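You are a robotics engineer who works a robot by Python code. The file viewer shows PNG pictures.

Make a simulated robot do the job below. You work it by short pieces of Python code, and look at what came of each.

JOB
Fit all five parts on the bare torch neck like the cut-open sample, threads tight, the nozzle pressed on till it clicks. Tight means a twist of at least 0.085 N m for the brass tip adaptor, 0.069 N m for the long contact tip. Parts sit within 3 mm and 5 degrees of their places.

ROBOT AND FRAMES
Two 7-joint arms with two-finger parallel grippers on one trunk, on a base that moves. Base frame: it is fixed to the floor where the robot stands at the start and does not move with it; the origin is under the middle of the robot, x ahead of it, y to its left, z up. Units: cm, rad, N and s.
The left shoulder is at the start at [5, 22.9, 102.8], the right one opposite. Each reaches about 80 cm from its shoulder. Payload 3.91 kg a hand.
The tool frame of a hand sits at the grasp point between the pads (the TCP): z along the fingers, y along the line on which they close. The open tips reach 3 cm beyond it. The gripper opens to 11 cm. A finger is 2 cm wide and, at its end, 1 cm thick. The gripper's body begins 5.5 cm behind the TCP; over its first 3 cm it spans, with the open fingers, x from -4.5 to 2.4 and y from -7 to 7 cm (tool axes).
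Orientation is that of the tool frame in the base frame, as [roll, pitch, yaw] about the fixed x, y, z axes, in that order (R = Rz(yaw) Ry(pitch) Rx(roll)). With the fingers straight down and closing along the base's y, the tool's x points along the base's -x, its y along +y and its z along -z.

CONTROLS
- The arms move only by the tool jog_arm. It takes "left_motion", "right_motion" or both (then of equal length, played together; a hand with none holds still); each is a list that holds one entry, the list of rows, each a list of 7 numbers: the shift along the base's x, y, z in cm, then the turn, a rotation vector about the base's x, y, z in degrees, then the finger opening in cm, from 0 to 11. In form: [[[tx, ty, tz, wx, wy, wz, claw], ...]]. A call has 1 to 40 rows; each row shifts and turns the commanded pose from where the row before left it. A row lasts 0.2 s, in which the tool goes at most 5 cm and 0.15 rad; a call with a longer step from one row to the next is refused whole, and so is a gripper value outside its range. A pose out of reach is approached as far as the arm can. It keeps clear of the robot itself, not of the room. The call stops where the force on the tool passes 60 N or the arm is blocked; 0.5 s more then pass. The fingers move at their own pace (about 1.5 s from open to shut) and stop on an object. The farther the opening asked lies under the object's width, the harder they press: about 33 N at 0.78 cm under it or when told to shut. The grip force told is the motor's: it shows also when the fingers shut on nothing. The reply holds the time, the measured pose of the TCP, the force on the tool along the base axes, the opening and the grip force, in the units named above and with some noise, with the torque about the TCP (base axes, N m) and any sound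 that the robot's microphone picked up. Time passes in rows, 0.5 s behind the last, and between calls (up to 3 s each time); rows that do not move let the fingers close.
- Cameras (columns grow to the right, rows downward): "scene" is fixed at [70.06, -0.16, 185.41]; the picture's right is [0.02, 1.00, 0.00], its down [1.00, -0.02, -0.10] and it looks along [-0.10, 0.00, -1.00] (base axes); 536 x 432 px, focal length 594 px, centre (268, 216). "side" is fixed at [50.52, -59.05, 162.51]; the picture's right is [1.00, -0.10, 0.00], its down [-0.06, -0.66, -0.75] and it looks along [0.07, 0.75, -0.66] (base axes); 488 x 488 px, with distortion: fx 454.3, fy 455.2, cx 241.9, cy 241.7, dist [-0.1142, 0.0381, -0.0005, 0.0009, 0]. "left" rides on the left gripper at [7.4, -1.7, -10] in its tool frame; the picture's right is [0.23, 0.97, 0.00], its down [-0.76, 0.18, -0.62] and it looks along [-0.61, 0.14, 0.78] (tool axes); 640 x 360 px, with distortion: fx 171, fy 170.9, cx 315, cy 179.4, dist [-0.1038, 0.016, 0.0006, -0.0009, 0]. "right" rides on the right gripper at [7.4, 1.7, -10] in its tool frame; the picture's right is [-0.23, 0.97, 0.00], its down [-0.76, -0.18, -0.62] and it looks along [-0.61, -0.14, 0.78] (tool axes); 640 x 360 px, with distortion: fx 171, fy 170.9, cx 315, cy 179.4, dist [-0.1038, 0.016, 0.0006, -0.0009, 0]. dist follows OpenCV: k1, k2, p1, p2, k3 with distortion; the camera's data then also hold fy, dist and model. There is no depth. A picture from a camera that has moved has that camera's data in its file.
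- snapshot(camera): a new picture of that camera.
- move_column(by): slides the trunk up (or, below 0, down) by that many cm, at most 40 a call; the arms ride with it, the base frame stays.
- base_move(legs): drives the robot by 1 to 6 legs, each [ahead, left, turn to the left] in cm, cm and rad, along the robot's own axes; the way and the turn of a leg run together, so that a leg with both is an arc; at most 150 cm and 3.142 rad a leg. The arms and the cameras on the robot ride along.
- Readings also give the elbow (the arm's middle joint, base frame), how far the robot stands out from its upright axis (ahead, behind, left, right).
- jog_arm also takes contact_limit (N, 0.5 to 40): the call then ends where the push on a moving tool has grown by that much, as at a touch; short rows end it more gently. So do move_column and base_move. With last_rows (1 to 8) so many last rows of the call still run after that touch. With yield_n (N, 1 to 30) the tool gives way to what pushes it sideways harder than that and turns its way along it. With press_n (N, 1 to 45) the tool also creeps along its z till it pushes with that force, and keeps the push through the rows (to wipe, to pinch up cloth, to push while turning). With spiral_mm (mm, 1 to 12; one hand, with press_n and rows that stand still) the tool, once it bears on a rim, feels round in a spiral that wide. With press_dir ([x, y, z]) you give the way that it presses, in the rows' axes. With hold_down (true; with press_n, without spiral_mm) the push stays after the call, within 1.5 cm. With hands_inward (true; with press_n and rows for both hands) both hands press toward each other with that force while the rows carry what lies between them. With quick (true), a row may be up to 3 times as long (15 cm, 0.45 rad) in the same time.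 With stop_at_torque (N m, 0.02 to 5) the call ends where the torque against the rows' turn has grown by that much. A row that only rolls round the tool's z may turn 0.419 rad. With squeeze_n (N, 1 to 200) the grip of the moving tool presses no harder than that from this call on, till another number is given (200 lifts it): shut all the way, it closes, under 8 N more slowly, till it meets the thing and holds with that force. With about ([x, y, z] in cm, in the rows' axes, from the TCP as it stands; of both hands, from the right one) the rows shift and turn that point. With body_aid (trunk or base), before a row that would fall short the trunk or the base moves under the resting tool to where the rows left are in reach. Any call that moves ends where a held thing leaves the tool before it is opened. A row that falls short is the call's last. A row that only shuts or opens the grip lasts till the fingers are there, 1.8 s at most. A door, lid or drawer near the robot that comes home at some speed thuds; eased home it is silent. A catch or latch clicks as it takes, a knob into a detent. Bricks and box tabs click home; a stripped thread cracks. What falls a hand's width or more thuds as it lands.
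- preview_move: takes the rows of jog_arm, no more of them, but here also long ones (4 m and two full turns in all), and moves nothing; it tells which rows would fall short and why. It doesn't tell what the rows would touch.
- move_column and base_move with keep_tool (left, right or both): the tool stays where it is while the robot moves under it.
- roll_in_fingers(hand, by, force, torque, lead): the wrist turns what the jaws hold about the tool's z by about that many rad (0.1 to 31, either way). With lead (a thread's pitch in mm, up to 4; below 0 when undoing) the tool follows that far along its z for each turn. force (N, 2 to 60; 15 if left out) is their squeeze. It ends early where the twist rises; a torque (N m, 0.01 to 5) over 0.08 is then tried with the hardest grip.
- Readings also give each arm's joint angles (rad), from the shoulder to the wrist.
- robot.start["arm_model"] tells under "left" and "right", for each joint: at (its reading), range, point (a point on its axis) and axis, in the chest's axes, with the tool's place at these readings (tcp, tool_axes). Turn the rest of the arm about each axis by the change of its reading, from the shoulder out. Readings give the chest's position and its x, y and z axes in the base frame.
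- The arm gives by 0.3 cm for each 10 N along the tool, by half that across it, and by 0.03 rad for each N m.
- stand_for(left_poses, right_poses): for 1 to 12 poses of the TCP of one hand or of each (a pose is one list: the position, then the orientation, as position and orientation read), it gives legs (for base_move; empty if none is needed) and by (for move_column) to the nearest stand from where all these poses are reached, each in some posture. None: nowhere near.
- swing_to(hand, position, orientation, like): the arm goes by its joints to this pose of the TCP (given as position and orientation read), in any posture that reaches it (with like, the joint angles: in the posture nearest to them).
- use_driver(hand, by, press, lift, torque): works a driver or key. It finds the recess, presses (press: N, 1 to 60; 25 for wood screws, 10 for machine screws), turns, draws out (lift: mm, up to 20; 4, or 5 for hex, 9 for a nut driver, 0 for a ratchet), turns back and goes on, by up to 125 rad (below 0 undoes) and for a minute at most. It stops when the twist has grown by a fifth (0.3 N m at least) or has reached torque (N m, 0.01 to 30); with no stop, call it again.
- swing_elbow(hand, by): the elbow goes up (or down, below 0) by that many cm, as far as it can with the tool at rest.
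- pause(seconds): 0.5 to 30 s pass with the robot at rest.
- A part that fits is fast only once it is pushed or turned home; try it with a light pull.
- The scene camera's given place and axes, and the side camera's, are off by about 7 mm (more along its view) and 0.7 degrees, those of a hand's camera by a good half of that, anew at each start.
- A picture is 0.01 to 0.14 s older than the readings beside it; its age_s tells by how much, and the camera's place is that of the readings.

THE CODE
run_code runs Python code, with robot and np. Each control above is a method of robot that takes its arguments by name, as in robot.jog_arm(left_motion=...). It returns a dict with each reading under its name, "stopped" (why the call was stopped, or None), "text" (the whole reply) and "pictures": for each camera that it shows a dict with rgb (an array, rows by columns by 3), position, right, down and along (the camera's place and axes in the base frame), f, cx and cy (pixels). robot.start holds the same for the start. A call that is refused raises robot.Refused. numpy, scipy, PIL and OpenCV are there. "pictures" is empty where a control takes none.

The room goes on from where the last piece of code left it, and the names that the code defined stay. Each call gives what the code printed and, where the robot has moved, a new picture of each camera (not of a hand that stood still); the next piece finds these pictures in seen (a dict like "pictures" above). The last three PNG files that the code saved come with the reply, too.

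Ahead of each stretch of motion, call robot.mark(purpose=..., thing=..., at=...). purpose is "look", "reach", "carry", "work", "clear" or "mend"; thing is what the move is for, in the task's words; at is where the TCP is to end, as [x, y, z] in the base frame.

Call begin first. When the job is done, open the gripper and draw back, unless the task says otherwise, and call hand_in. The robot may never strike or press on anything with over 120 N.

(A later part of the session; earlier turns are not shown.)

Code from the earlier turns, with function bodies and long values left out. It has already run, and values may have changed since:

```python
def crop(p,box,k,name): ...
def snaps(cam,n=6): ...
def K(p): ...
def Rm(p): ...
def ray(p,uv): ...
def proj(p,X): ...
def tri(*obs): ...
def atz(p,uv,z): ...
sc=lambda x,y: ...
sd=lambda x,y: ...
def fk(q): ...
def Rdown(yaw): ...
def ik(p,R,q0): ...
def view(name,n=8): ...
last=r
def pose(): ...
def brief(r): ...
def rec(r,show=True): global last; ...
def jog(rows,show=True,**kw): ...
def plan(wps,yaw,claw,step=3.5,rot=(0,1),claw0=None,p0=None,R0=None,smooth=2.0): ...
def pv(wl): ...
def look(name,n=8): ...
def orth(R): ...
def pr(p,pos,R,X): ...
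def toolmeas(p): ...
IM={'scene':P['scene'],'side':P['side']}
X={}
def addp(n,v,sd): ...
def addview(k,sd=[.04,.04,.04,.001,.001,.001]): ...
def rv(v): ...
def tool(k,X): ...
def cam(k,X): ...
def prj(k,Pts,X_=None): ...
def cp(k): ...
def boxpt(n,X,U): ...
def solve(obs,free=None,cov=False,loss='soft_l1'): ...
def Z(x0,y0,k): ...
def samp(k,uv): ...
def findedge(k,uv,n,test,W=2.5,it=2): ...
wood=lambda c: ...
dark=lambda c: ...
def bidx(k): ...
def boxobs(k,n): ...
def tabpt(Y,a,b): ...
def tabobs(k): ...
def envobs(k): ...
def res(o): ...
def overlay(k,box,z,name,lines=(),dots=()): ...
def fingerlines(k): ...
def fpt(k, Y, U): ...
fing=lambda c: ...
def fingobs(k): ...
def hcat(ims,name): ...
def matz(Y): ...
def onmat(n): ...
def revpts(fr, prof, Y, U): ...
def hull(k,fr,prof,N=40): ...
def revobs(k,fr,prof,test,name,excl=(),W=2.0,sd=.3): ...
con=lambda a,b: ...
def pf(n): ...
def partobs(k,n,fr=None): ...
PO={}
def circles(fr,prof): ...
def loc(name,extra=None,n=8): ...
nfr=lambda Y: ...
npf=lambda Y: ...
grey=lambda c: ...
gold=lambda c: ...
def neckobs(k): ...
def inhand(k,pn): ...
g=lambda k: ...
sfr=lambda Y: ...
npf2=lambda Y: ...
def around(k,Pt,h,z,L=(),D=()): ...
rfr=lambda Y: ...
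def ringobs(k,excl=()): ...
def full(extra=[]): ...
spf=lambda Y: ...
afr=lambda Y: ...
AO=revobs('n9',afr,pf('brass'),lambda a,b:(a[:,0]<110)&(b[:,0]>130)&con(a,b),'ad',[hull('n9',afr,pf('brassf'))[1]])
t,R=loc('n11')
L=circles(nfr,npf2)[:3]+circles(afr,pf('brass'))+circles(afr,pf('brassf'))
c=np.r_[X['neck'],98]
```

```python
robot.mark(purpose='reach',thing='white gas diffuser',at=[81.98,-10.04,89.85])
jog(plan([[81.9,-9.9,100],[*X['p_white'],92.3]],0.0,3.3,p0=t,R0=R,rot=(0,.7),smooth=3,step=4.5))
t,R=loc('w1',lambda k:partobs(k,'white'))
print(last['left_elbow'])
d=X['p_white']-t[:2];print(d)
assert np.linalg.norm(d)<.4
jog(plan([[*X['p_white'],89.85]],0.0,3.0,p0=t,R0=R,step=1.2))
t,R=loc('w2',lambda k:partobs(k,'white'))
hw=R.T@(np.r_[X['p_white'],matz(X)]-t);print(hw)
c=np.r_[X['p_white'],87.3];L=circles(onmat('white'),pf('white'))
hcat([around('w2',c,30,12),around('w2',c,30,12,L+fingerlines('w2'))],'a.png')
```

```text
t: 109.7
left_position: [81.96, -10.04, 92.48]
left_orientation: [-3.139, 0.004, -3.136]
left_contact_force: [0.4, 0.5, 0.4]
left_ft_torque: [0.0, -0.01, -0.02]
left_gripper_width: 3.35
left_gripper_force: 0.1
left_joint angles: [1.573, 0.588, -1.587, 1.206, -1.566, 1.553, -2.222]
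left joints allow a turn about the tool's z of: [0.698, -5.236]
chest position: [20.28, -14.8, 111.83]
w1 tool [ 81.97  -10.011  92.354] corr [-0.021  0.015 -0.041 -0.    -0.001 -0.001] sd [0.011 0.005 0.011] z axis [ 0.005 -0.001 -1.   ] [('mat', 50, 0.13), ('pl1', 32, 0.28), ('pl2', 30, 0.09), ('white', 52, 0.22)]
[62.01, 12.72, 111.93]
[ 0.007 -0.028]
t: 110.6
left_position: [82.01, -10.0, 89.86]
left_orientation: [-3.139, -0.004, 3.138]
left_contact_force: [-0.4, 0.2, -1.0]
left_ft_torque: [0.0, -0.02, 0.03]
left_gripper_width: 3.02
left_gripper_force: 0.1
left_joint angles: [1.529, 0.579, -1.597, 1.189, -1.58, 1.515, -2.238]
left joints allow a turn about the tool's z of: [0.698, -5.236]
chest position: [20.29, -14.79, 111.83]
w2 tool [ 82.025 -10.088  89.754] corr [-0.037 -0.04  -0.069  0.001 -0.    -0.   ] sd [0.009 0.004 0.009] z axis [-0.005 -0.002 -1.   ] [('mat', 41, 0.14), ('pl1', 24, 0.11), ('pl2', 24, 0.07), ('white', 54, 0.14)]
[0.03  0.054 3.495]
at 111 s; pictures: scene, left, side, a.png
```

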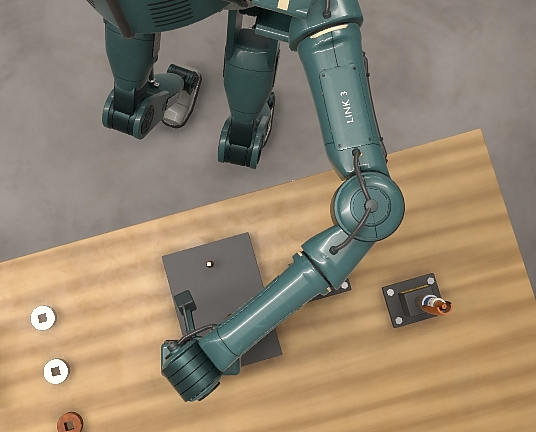

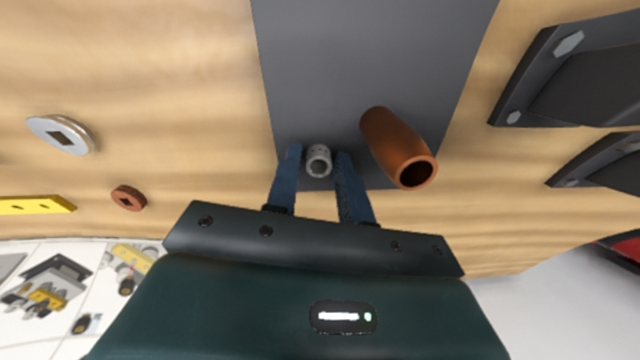

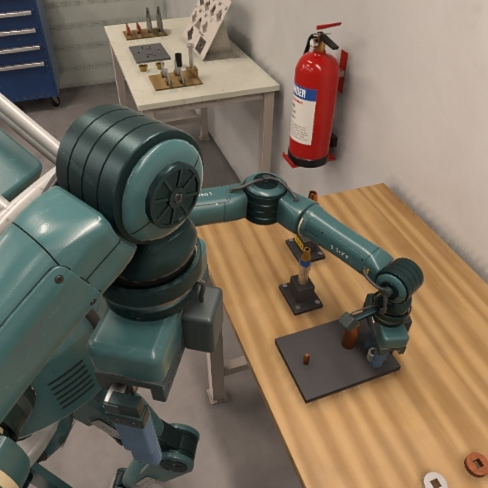

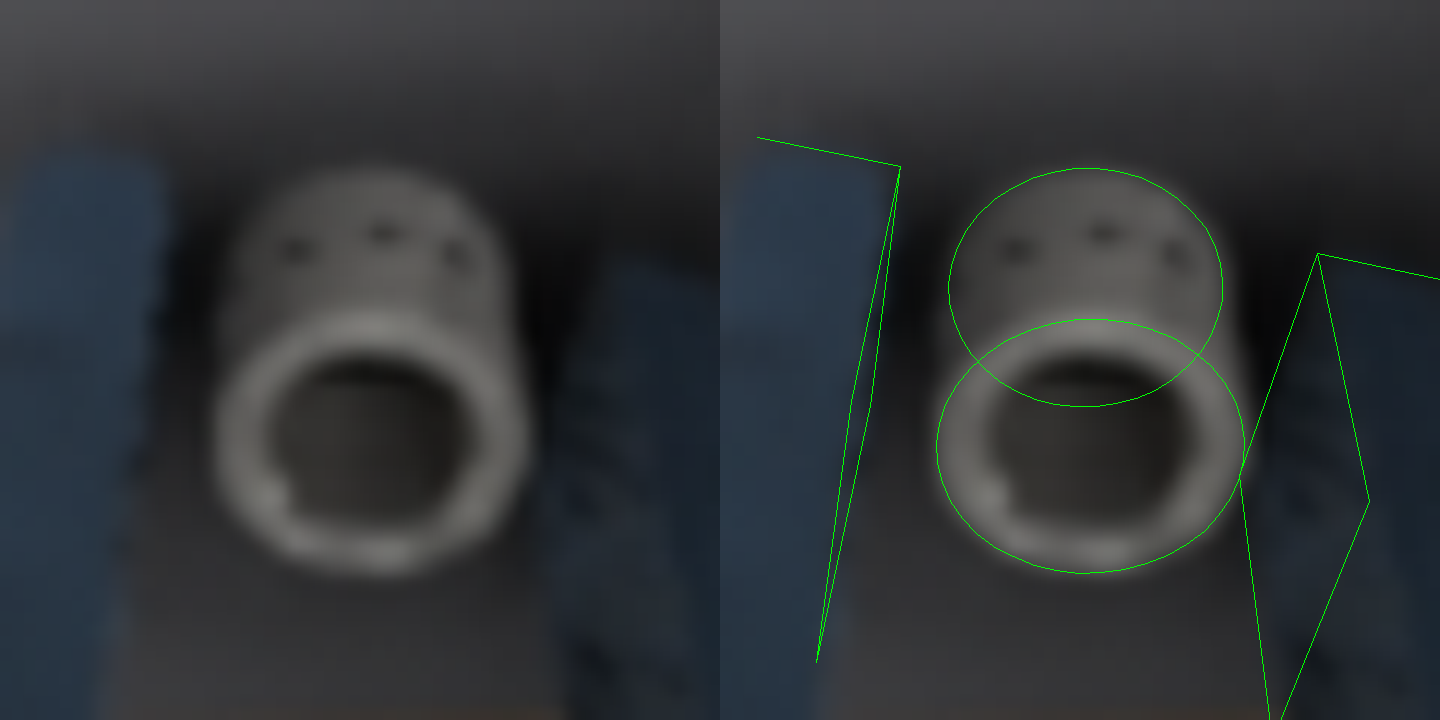

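```python
jog([[0,0,0,0,0,0,0]],squeeze_n=16)
assert 1.7<last['left_gripper_width']<2.3
robot.mark(purpose='carry',thing='white gas diffuser',at=[70.95,8.5,104.1])
jog(plan([[81.95,-10.0,100.5],[73,5,105.6],[70.96,8.51,104.1]],0.3,0,p0=t,R0=R,rot=(.3,1),smooth=3,step=4))
t,R=loc('n12')
IM['side3']=dict(snaps('side',6),base='side')
addp('h_white',[.03,0,3.5,0,0],[.05,.03,.04,.005,.02])
fr=inhand('n12','h_white');print(fr(X)[0])
for it in range(2):
    o=revobs('n12',fr,pf('white'),lambda a,b:(abs(a[:,0]-a[:,2])<25)&(b[:,0]-b[:,2]>35),'white');S,e=solve(o,['h_white'])
print(X['h_white'],fr(X)[0],X['neck'])
X['ad'][2]=97.28
L=circles(nfr,npf2)[:3]+circles(afr,pf('brass'))+circles(afr,pf('brassf'))+circles(fr,pf('white'))
hcat([overlay('n12',(295,113,345,183),12,None),overlay('n12',(295,113,345,183),12,None,L,[q['uv'] for q in o]),overlay('side3',(292,225,322,280),12,None,L)],'a.png')
```

```text
t: 111.7
left_position: [82.01, -10.01, 89.86]
left_orientation: [-3.139, -0.004, 3.138]
left_contact_force: [-0.4, 0.3, -0.1]
left_mean force: [-0.2, -0.22, 0.08]
left_ft_torque: [0.0, 0.01, -0.03]
left_gripper_width: 1.99
left_gripper_force: 16.1
left_joint angles: [1.529, 0.579, -1.597, 1.189, -1.58, 1.515, -2.238]
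left joints allow a turn about the tool's z of: [0.698, -5.236]
chest position: [20.29, -14.8, 111.83]
t: 114.5
left_position: [70.84, 8.34, 104.2]
left_orientation: [-3.14, -0.001, -2.84]
left_contact_force: [0.0, -0.1, -0.1]
left_ft_torque: [0.02, -0.02, 0.02]
left_gripper_width: 1.99
left_gripper_force: 16.5
left_joint angles: [1.798, 1.244, -1.48, 1.815, -1.422, 1.847, -1.948]
left joints allow a turn about the tool's z of: [1.047, -4.887]
chest position: [20.22, -14.83, 111.83]
n12 tool [ 70.779   8.527 104.17 ] corr [-0.062  0.121  0.054 -0.    -0.001 -0.002] sd [0.017 0.013 0.01 ] z axis [ 0.002 -0.002 -1.   ] [('mat', 72, 0.1), ('pl1', 38, 0.14), ('pl2', 25, 0.21), ('tab', 12, 0.11), ('tab', 18, 0.19)]
[ 70.757   8.513 100.67 ]
[ 0.015 -0.026  3.52   0.    -0.015] [ 70.778   8.492 100.651] [70.925  8.5  ]
at 114 s; pictures: scene, left, side, a.png
```

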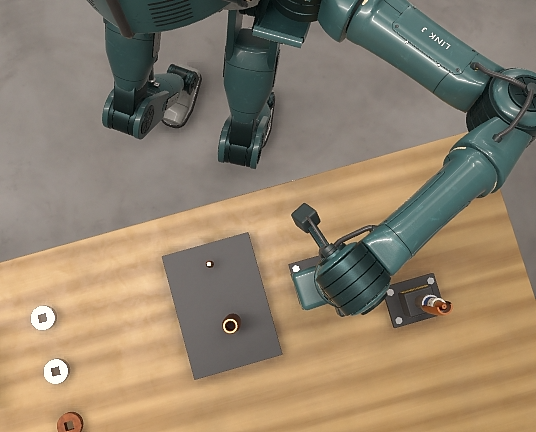

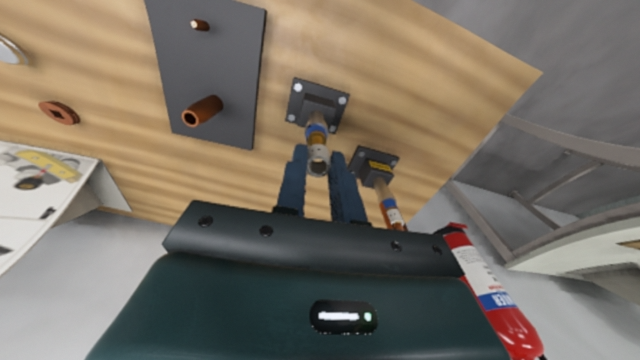

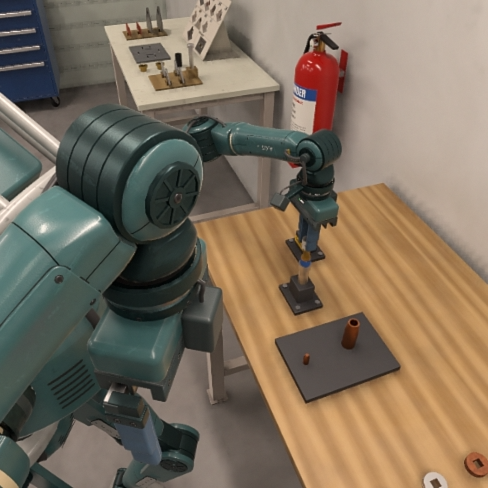

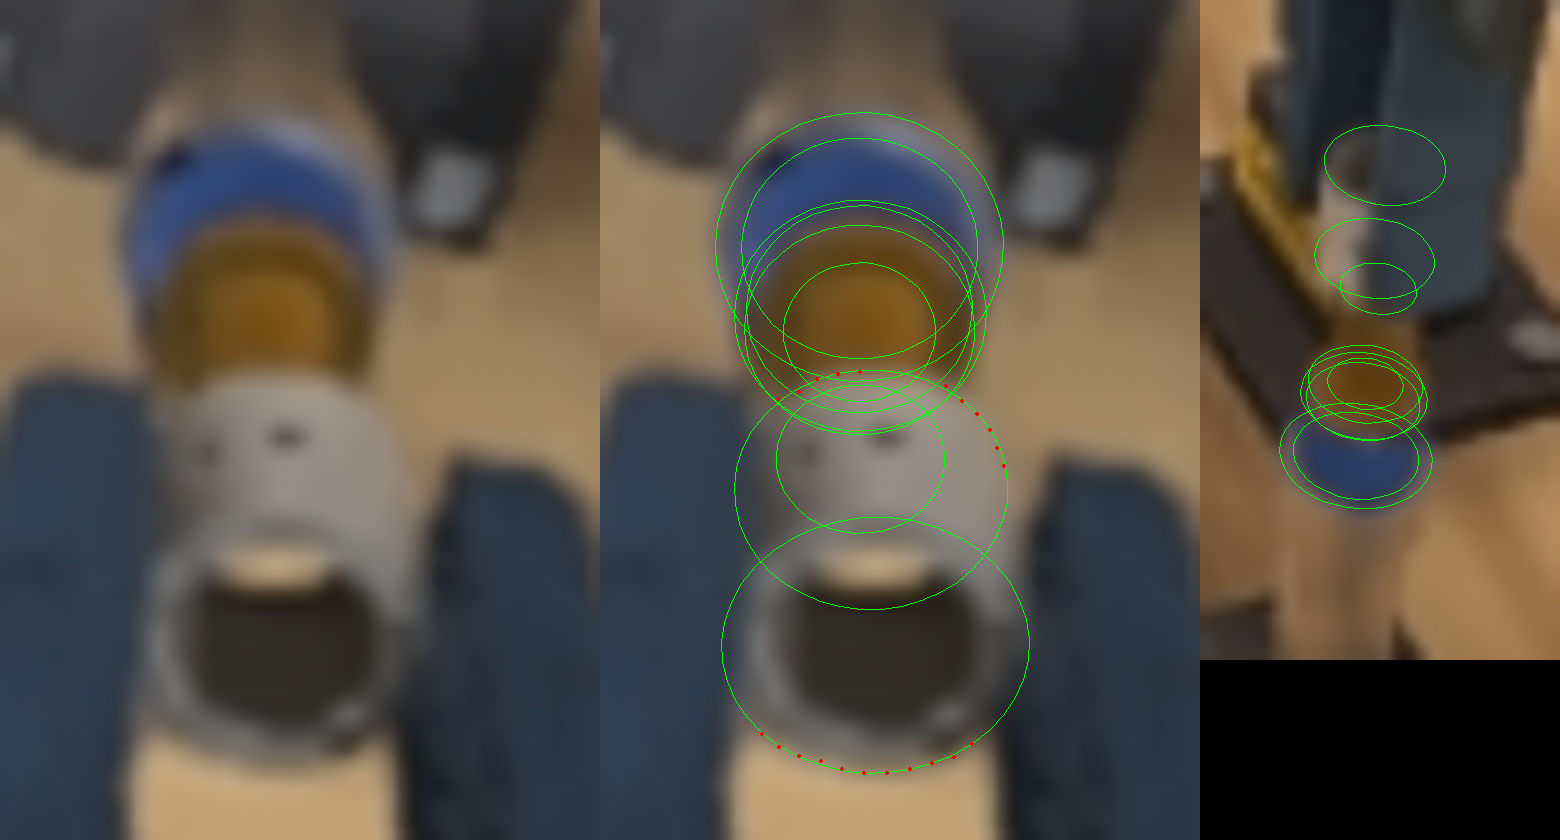

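```python
robot.mark(purpose='carry',thing='white gas diffuser',at=[70.93,8.52,101.22])
jog([[.1,-.01,-.25,0,0,0,0],[0,0,-.15,0,0,0,0]],show=False)
t,R=loc('n13');fr=inhand('n13','h_white');d=X['neck']-fr(X)[0][:2];print('off',d,fr(X)[0])
assert np.linalg.norm(d)<.15
jog([[d[0],d[1],-.1,0,0,0,0]]+[[0,0,-.2,0,0,0,0]]*14,contact_limit=6)
t,R=loc('n14');fr=inhand('n14','h_white');print(fr(X)[0])
L=circles(nfr,npf2)[:3]+circles(afr,pf('brass'))+circles(fr,pf('white'))
IM['side3']=dict(snaps('side',6),base='side')
hcat([overlay('n14',(295,113,345,183),12,None),overlay('n14',(295,113,345,183),12,None,L),overlay('side3',(292,225,322,280),12,None)],'a.png')
```

```text
n13 tool [ 70.931   8.52  103.805] corr [-0.022  0.001 -0.018 -0.     0.     0.   ] sd [0.017 0.013 0.01 ] z axis [ 0.001 -0.001 -1.   ] [('mat', 69, 0.08), ('pl1', 38, 0.11), ('pl2', 26, 0.09), ('tab', 12, 0.05), ('tab', 16, 0.26)]
off [-0.002  0.013] [ 70.927   8.487 100.285]
t: 118.8
left_position: [70.96, 8.49, 101.4]
left_orientation: [-3.14, 0.0, -2.84]
left_contact_force: [0.0, 0.7, 0.4]
left_ft_torque: [0.01, -0.02, -0.01]
left_gripper_width: 1.99
left_gripper_force: 16.2
left_joint angles: [1.738, 1.262, -1.499, 1.84, -1.457, 1.78, -1.951]
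left joints allow a turn about the tool's z of: [1.047, -4.887]
chest position: [20.2, -14.82, 111.82]
stopped in row 15 (left hand): the force on the tool changed by as much as was asked; the commanded pose now lies on the row's line, as far along as the tool got
n14 tool [ 70.919   8.519 101.337] corr [-0.009 -0.001 -0.005 -0.001 -0.001  0.   ] sd [0.015 0.011 0.009] z axis [ 0.001 -0.001 -1.   ] [('mat', 68, 0.08), ('pl1', 36, 0.12), ('pl2', 26, 0.13), ('tab', 11, 0.1), ('tab', 16, 0.11)]
[70.917  8.486 97.818]
at 119 s; pictures: scene, left, side, a.png
```

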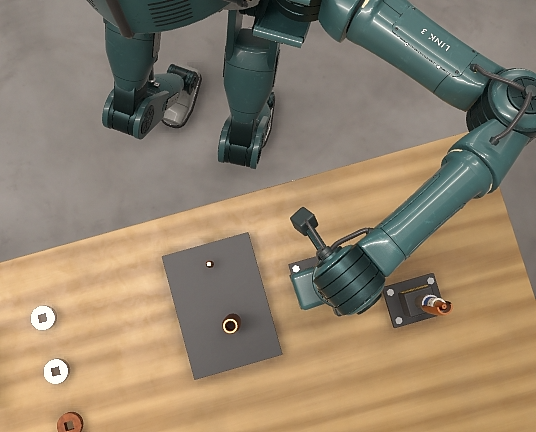

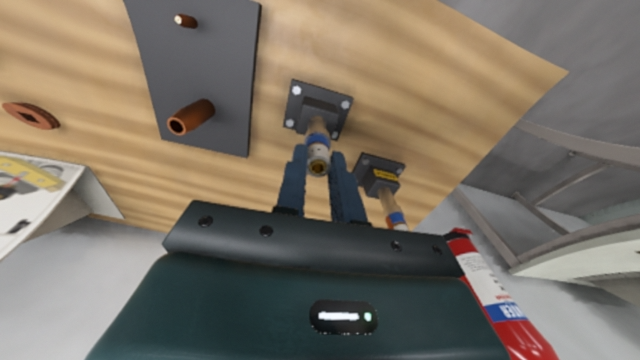

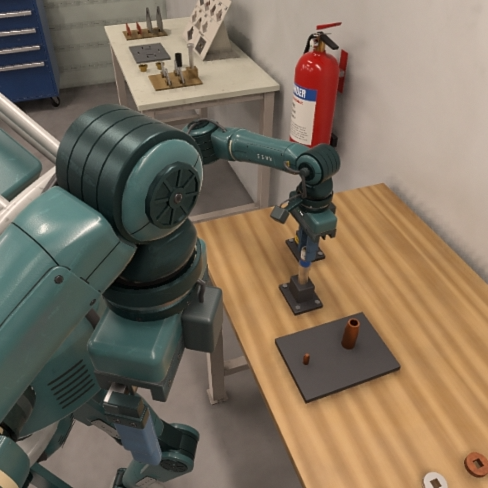

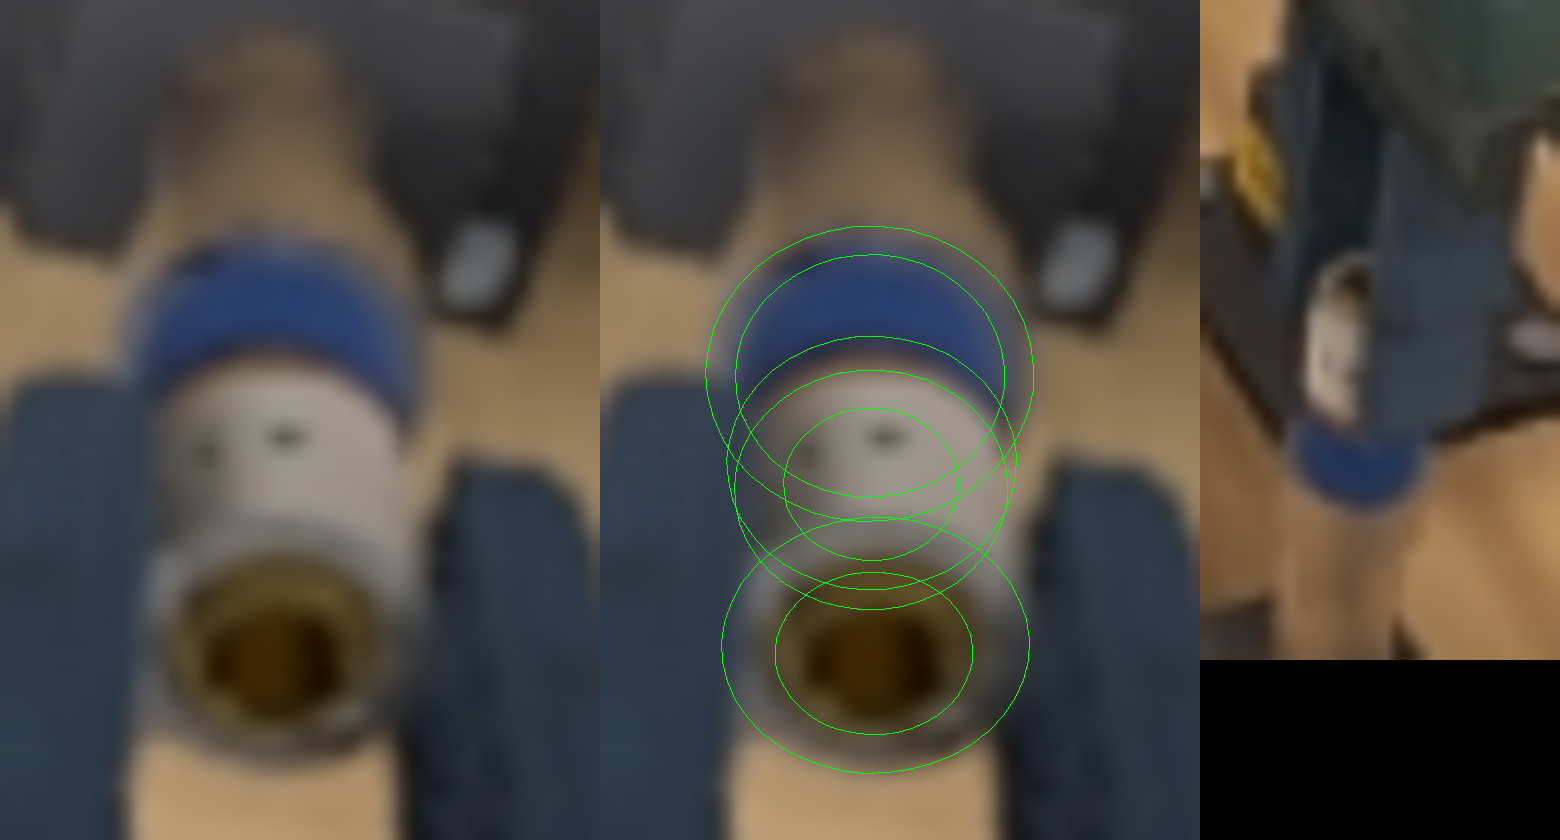

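```python
robot.mark(purpose='clear',thing='white gas diffuser',at=[70.92,8.52,104.6])
jog([[0,0,0,0,0,0,3.0]]+plan([[70.92,8.52,104.6]],0.3,3.0,p0=t,R0=R,step=2),show=False)
t,R=loc('n15')
robot.mark(purpose='reach',thing='long contact tip',at=[68.44,-9.71,89.8])
jog(plan([[70.4,4,105],[68.5,-9.3,98],[*X['p_tip'],92.6]],1.3,2.5,p0=t,R0=R,rot=(0,.9),smooth=3,step=4.5))
t,R=loc('t1',lambda k:partobs(k,'tip'))
d=X['p_tip']-t[:2];print(d,last['left_elbow'])
assert np.linalg.norm(d)<.4
jog(plan([[*X['p_tip'],89.85]],1.3,2.2,p0=t,R0=R,step=1.2))
t,R=loc('t2',lambda k:partobs(k,'tip'))
ht=R.T@(np.r_[X['p_tip'],matz(X)]-t);print(ht)
c=np.r_[X['p_tip'],87.5];L=circles(onmat('tip'),pf('tip'))
hcat([around('t2',c,30,12),around('t2',c,30,12,L+fingerlines('t2'))],'a.png')
c=np.r_[X['neck'],98.5];L=circles(nfr,npf2)[:3]+circles(afr,pf('brass'))[1:]
hcat([around('n15',c,25,14),around('n15',c,25,14,L)],'b.png')
```

```text
n15 tool [ 70.971   8.515 104.59 ] corr [-0.012  0.016 -0.064  0.    -0.    -0.001] sd [0.017 0.013 0.01 ] z axis [ 0.002 -0.001 -1.   ] [('mat', 71, 0.07), ('pl1', 38, 0.16), ('pl2', 21, 0.11), ('tab', 12, 0.1), ('tab', 17, 0.15)]
t: 122.5
left_position: [68.37, -9.64, 92.54]
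left_orientation: [3.136, -0.001, -1.843]
left_contact_force: [1.2, 0.3, 1.2]
left_ft_torque: [-0.03, 0.01, -0.01]
left_gripper_width: 2.5
left_gripper_force: 0.2
left_joint angles: [1.595, 0.808, -1.611, 1.854, -1.555, 1.546, -0.501]
left joints allow a turn about the tool's z of: [2.443, -3.491]
chest position: [20.21, -14.81, 111.79]
t1 tool [68.392 -9.732 92.485] corr [ 0.043 -0.071 -0.011 -0.    -0.    -0.001] sd [0.006 0.007 0.01 ] z axis [-0.007  0.002 -1.   ] [('mat', 67, 0.08), ('tab', 13, 0.13), ('tip', 54, 0.13)]
[0.05  0.026] [59.82, 19.2, 112.44]
t: 123.4
left_position: [68.34, -9.71, 90.06]
left_orientation: [-3.139, 0.002, -1.842]
left_contact_force: [1.3, -0.5, -0.1]
left_ft_torque: [-0.01, 0.0, 0.03]
left_gripper_width: 2.17
left_gripper_force: 0.0
left_joint angles: [1.55, 0.808, -1.634, 1.857, -1.609, 1.501, -0.494]
left joints allow a turn about the tool's z of: [2.443, -3.491]
chest position: [20.21, -14.81, 111.79]
t2 tool [68.388 -9.708 89.975] corr [ 0.062  0.014 -0.062 -0.001  0.    -0.   ] sd [0.005 0.006 0.009] z axis [ 0.003  0.001 -1.   ] [('mat', 63, 0.06), ('tab', 10, 0.11), ('tip', 51, 0.22)]
[-0.009 -0.042  3.715]
at 123 s; pictures: scene, left, side, a.png, b.png
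```

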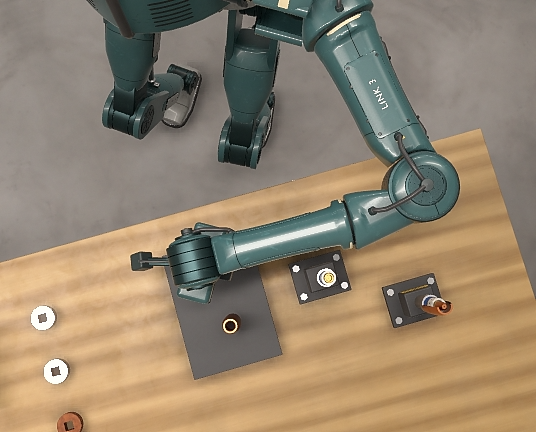

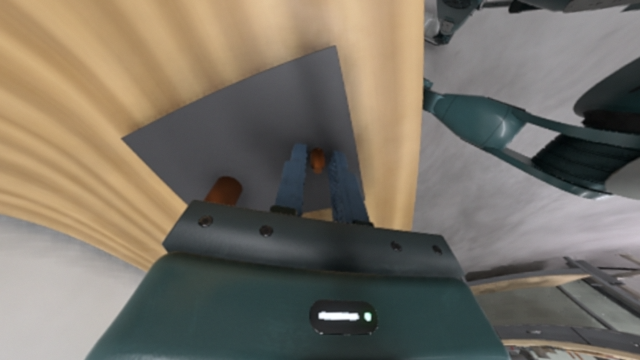

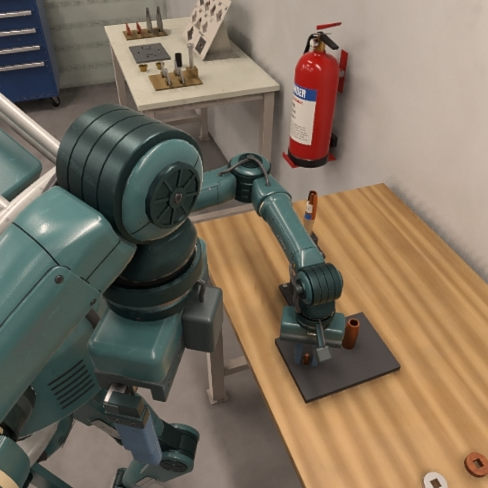

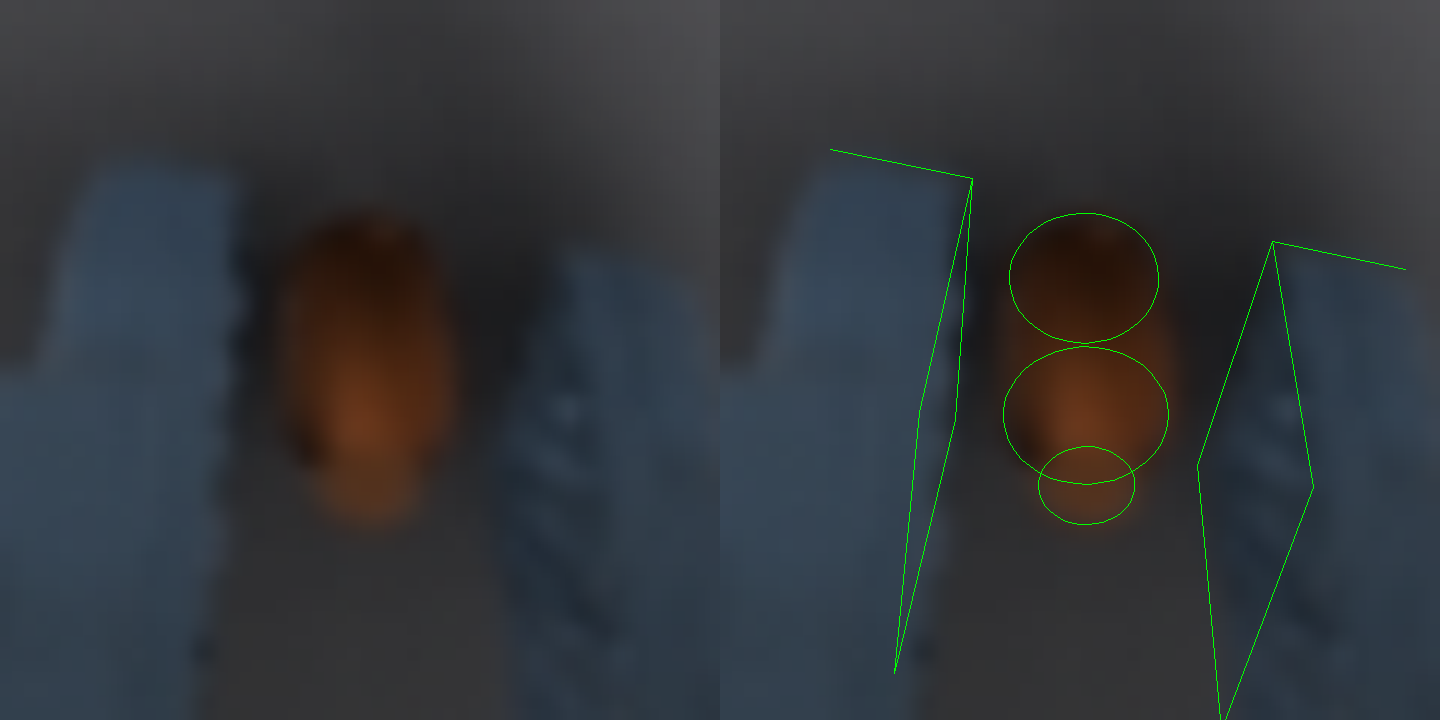

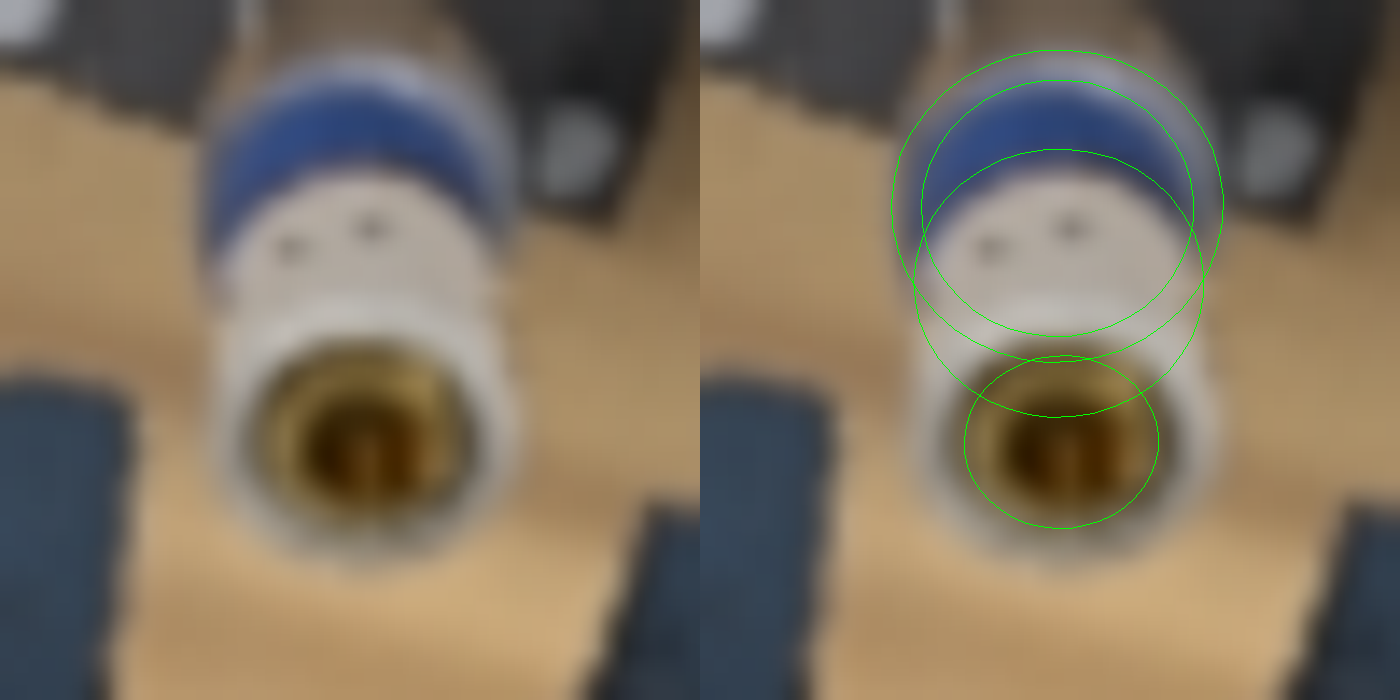

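```python
jog([[0,0,0,0,0,0,0]],squeeze_n=25)
assert .8<last['left_gripper_width']<1.35
robot.mark(purpose='carry',thing='long contact tip',at=[70.93,8.5,105.9])
jog([[0,0,.6,0,0,0,0],[0,0,1.4,0,0,0,0]]+plan([[68.4,-9.6,100],[70.4,4.5,107.2],[70.95,8.51,105.9]],2.35,0,p0=t+[0,0,2],R0=R,rot=(.1,1),smooth=3,step=4))
t,R=loc('n16')
IM['side3']=dict(snaps('side',8),base='side')
addp('h_tip',[-.01,0,3.715,0,0],[.05,.03,.04,.005,.02])
fr=inhand('n16','h_tip');print(fr(X)[0])
L=circles(nfr,npf2)[:3]+circles(afr,pf('brass'))[1:]+circles(fr,pf('tip'))+circles(fr,lambda Y:[(-.9,.38)])
hcat([overlay('n16',(295,113,345,183),12,None),overlay('n16',(295,113,345,183),12,None,L)],'a.png')
hcat([overlay('side3',(292,222,322,277),16,None),overlay('side3',(292,222,322,277),16,None,L),overlay('side3',(292,345,322,375),16,None)],'b.png')
```

```text
t: 124.4
left_position: [68.33, -9.72, 90.04]
left_orientation: [-3.139, 0.002, -1.842]
left_contact_force: [0.0, 0.2, -0.4]
left_mean force: [-0.19, -0.13, -0.11]
left_ft_torque: [0.01, 0.01, -0.03]
left_gripper_width: 1.07
left_gripper_force: 21.8
left_joint angles: [1.55, 0.808, -1.634, 1.855, -1.611, 1.499, -0.494]
left joints allow a turn about the tool's z of: [2.443, -3.491]
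chest position: [20.21, -14.81, 111.79]
t: 127.5
left_position: [71.0, 8.57, 105.88]
left_orientation: [-3.141, -0.005, -0.79]
left_contact_force: [0.8, 0.2, -0.9]
left_ft_torque: [0.02, -0.02, 0.0]
left_gripper_width: 1.07
left_gripper_force: 22.4
left_joint angles: [1.888, 1.227, -1.536, 1.787, -1.391, 1.868, 0.098]
left joints allow a turn about the tool's z of: [2.967, -2.793]
chest position: [20.21, -14.82, 111.79]
n16 tool [ 70.943   8.422 105.909] corr [-0.039 -0.103  0.062  0.001 -0.     0.   ] sd [0.019 0.015 0.013] z axis [ 0.002 -0.001 -1.   ] [('mat', 53, 0.14), ('pl1', 37, 0.11), ('pl2', 39, 0.11), ('tab', 18, 0.15), ('tab', 11, 0.45)]
[ 70.942   8.427 102.194]
at 127 s; pictures: scene, left, side, a.png, b.png
```

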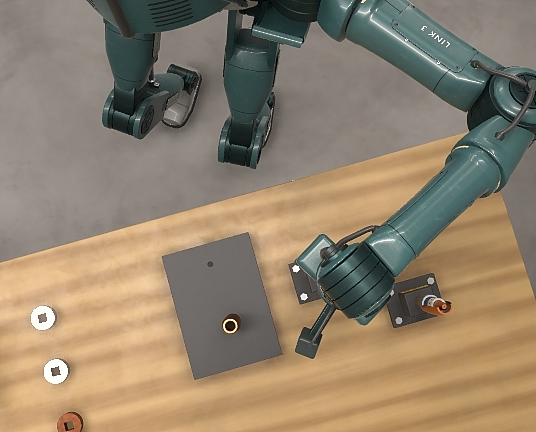

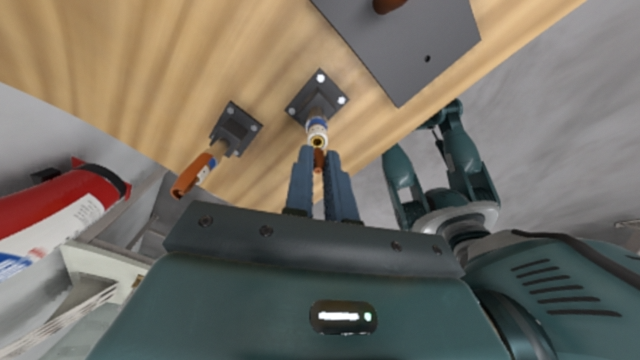

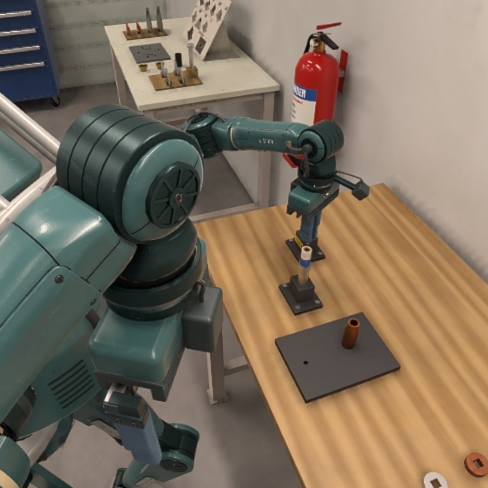

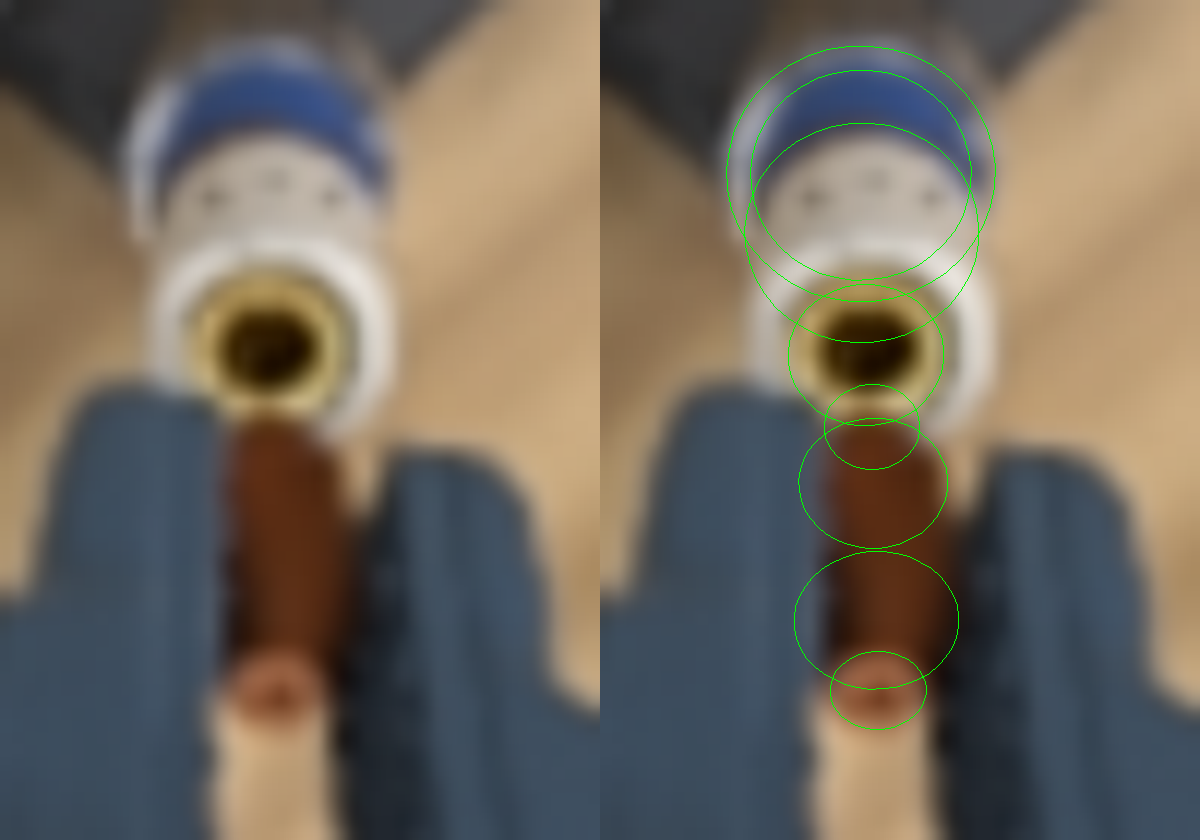

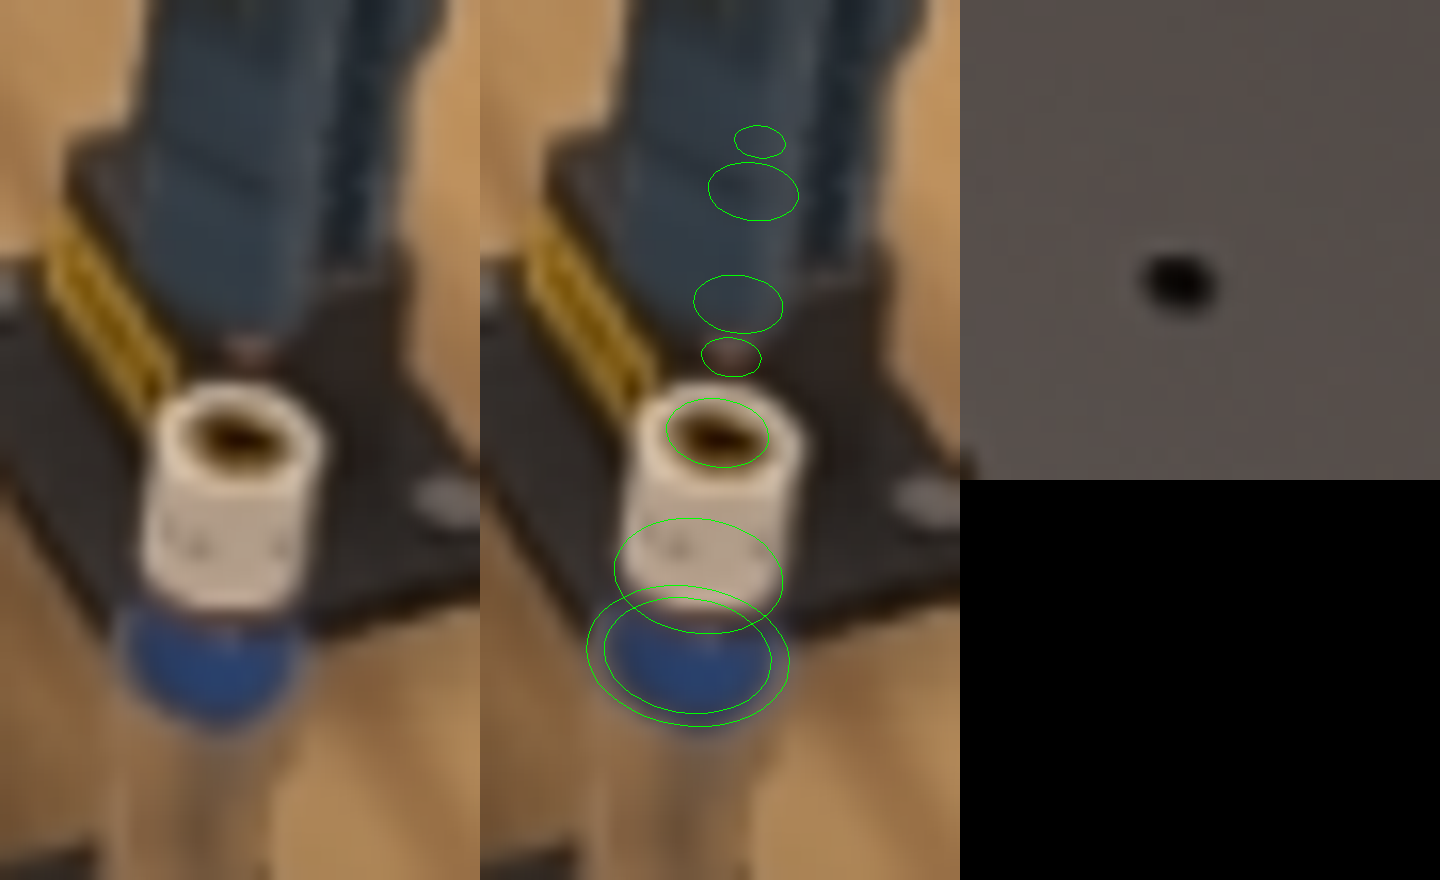

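```python
robot.mark(purpose='carry',thing='long contact tip',at=[70.93,8.47,104.0])
bore=np.array([70.93,8.46])
jog([[-.04,.02,-.6,0,0,0,0],[0,0,-.4,0,0,0,0]],show=False)
t,R=loc('n17');fr=inhand('n17','h_tip');d=bore-fr(X)[0][:2];print('off',d,fr(X)[0])
assert np.linalg.norm(d)<.15
jog([[d[0],d[1],-.1,0,0,0,0]]+[[0,0,-.15,0,0,0,0]]*9,contact_limit=4)
t,R=loc('n18');fr=inhand('n18','h_tip');print(fr(X)[0])
L=circles(afr,pf('brass'))[1:]+circles(fr,pf('tip'))
hcat([overlay('n18',(295,113,345,183),12,None),overlay('n18',(295,113,345,183),12,None,L)],'a.png')
```

```text
n17 tool [ 70.938   8.412 104.934] corr [ 0.012 -0.088 -0.034  0.001  0.     0.001] sd [0.018 0.014 0.011] z axis [ 0.004  0.001 -1.   ] [('mat', 53, 0.11), ('pl1', 40, 0.11), ('pl2', 39, 0.08), ('tab', 17, 0.26), ('tab', 10, 0.11)]
off [-0.014  0.036] [ 70.944   8.424 101.219]
t: 130.6
left_position: [70.88, 8.49, 103.98]
left_orientation: [-3.138, -0.004, -0.794]
left_contact_force: [0.2, 1.2, 1.1]
left_ft_torque: [0.03, 0.0, 0.0]
left_gripper_width: 1.07
left_gripper_force: 22.6
left_joint angles: [1.848, 1.243, -1.546, 1.812, -1.415, 1.824, 0.096]
left joints allow a turn about the tool's z of: [2.967, -2.793]
chest position: [20.21, -14.82, 111.79]
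stopped in row 9 (left hand): the force on the tool changed by as much as was asked; the commanded pose now lies on the row's line, as far along as the tool got
n18 tool [ 70.915   8.431 103.961] corr [-0.043 -0.041 -0.03   0.001  0.     0.   ] sd [0.018 0.014 0.012] z axis [ 0.004  0.001 -1.   ] [('mat', 52, 0.11), ('pl1', 37, 0.13), ('pl2', 39, 0.09), ('tab', 16, 0.24), ('tab', 9, 0.17)]
[ 70.921   8.442 100.246]
at 131 s; pictures: scene, left, side, a.png
```

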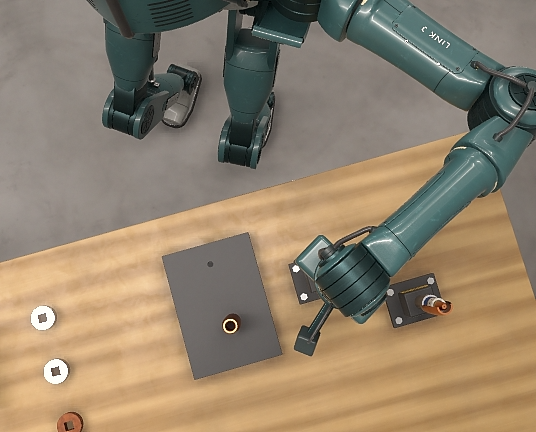

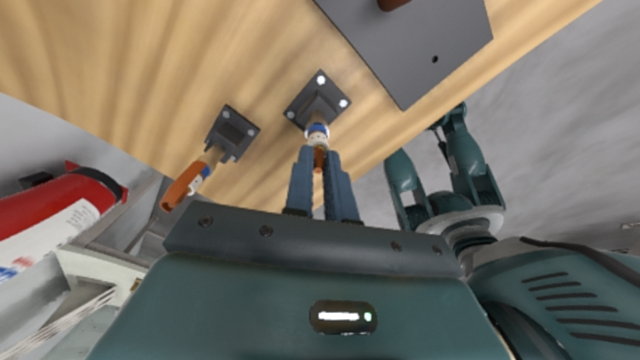

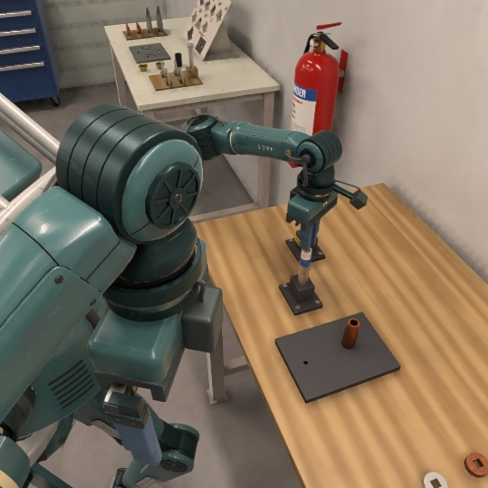

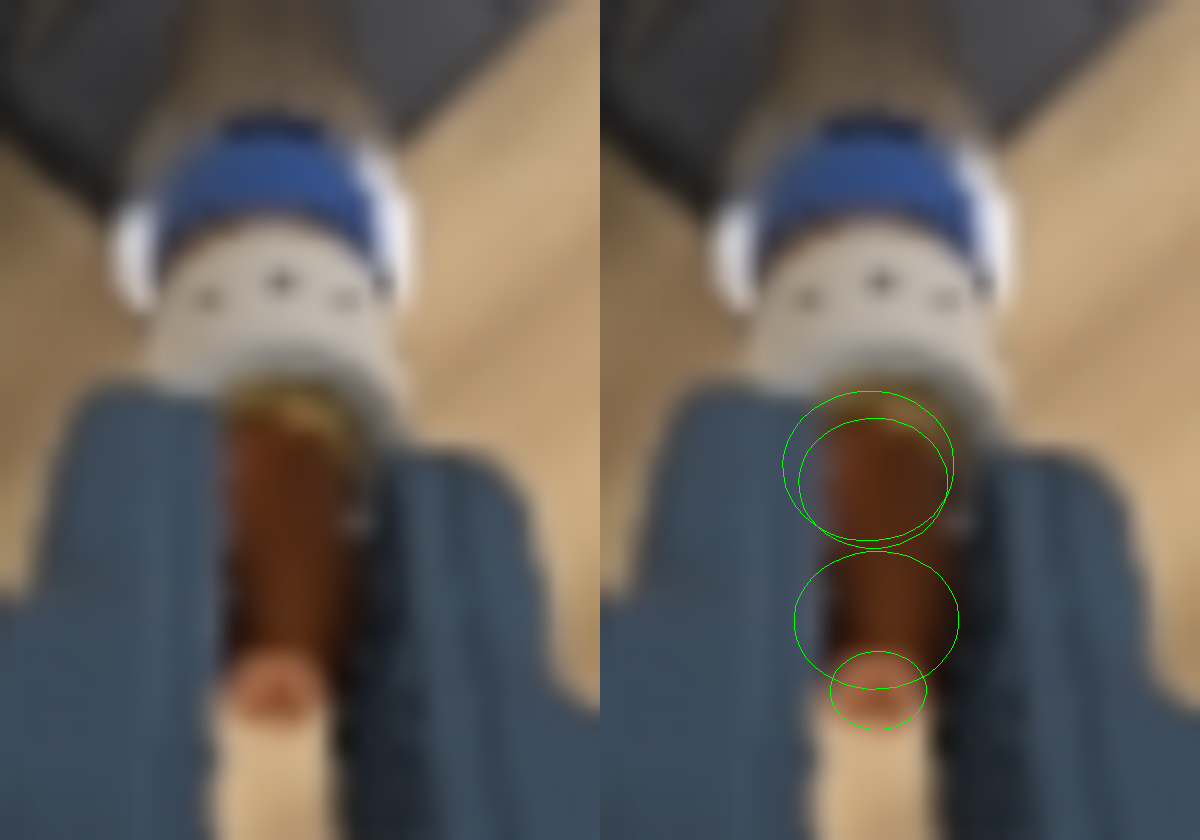

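```python
robot.mark(purpose='work',thing='long contact tip',at=[70.93,8.46,103.65])
jog([[0,.01,-.07,0,0,0,0]],show=False)
rec(robot.roll_in_fingers(hand='left',by=28,force=20,torque=0.10,lead=1.0))
print(last['left_elbow'])
t,R=loc('n19')
tfr=lambda Y:(np.r_[70.93,8.47,99.95],np.eye(3))
L=circles(afr,pf('brass'))[1:]+circles(tfr,pf('tip'))
hcat([overlay('n19',(295,113,345,183),12,None),overlay('n19',(295,113,345,183),12,None,L)],'a.png')
```

```text
t: 187.4
left_position: [70.93, 8.52, 103.69]
left_orientation: [-3.135, -0.011, 2.508]
left_contact_force: [-0.1, -0.7, 0.3]
left_mean force: [-0.01, 0.06, 0.11]
left_ft_torque: [-0.02, -0.03, -0.02]
left_gripper_width: 1.88
left_gripper_force: 0.0
left_joint angles: [1.344, 1.176, -0.929, 1.801, -1.548, 2.021, -2.873]
chest position: [20.3, -14.89, 111.71]
fingers rolled: 18.675
strokes: 11
[52.9, 28.55, 109.96]
n19 tool [ 70.948   8.554 103.642] corr [ 0.02  -0.001 -0.055 -0.001  0.    -0.   ] sd [0.016 0.013 0.009] z axis [-0.012  0.001 -1.   ] [('mat', 65, 0.11), ('pl1', 32, 0.16), ('pl2', 41, 0.09), ('tab', 22, 0.36), ('tab', 9, 0.1)]
at 187 s; pictures: scene, left, side, a.png
```

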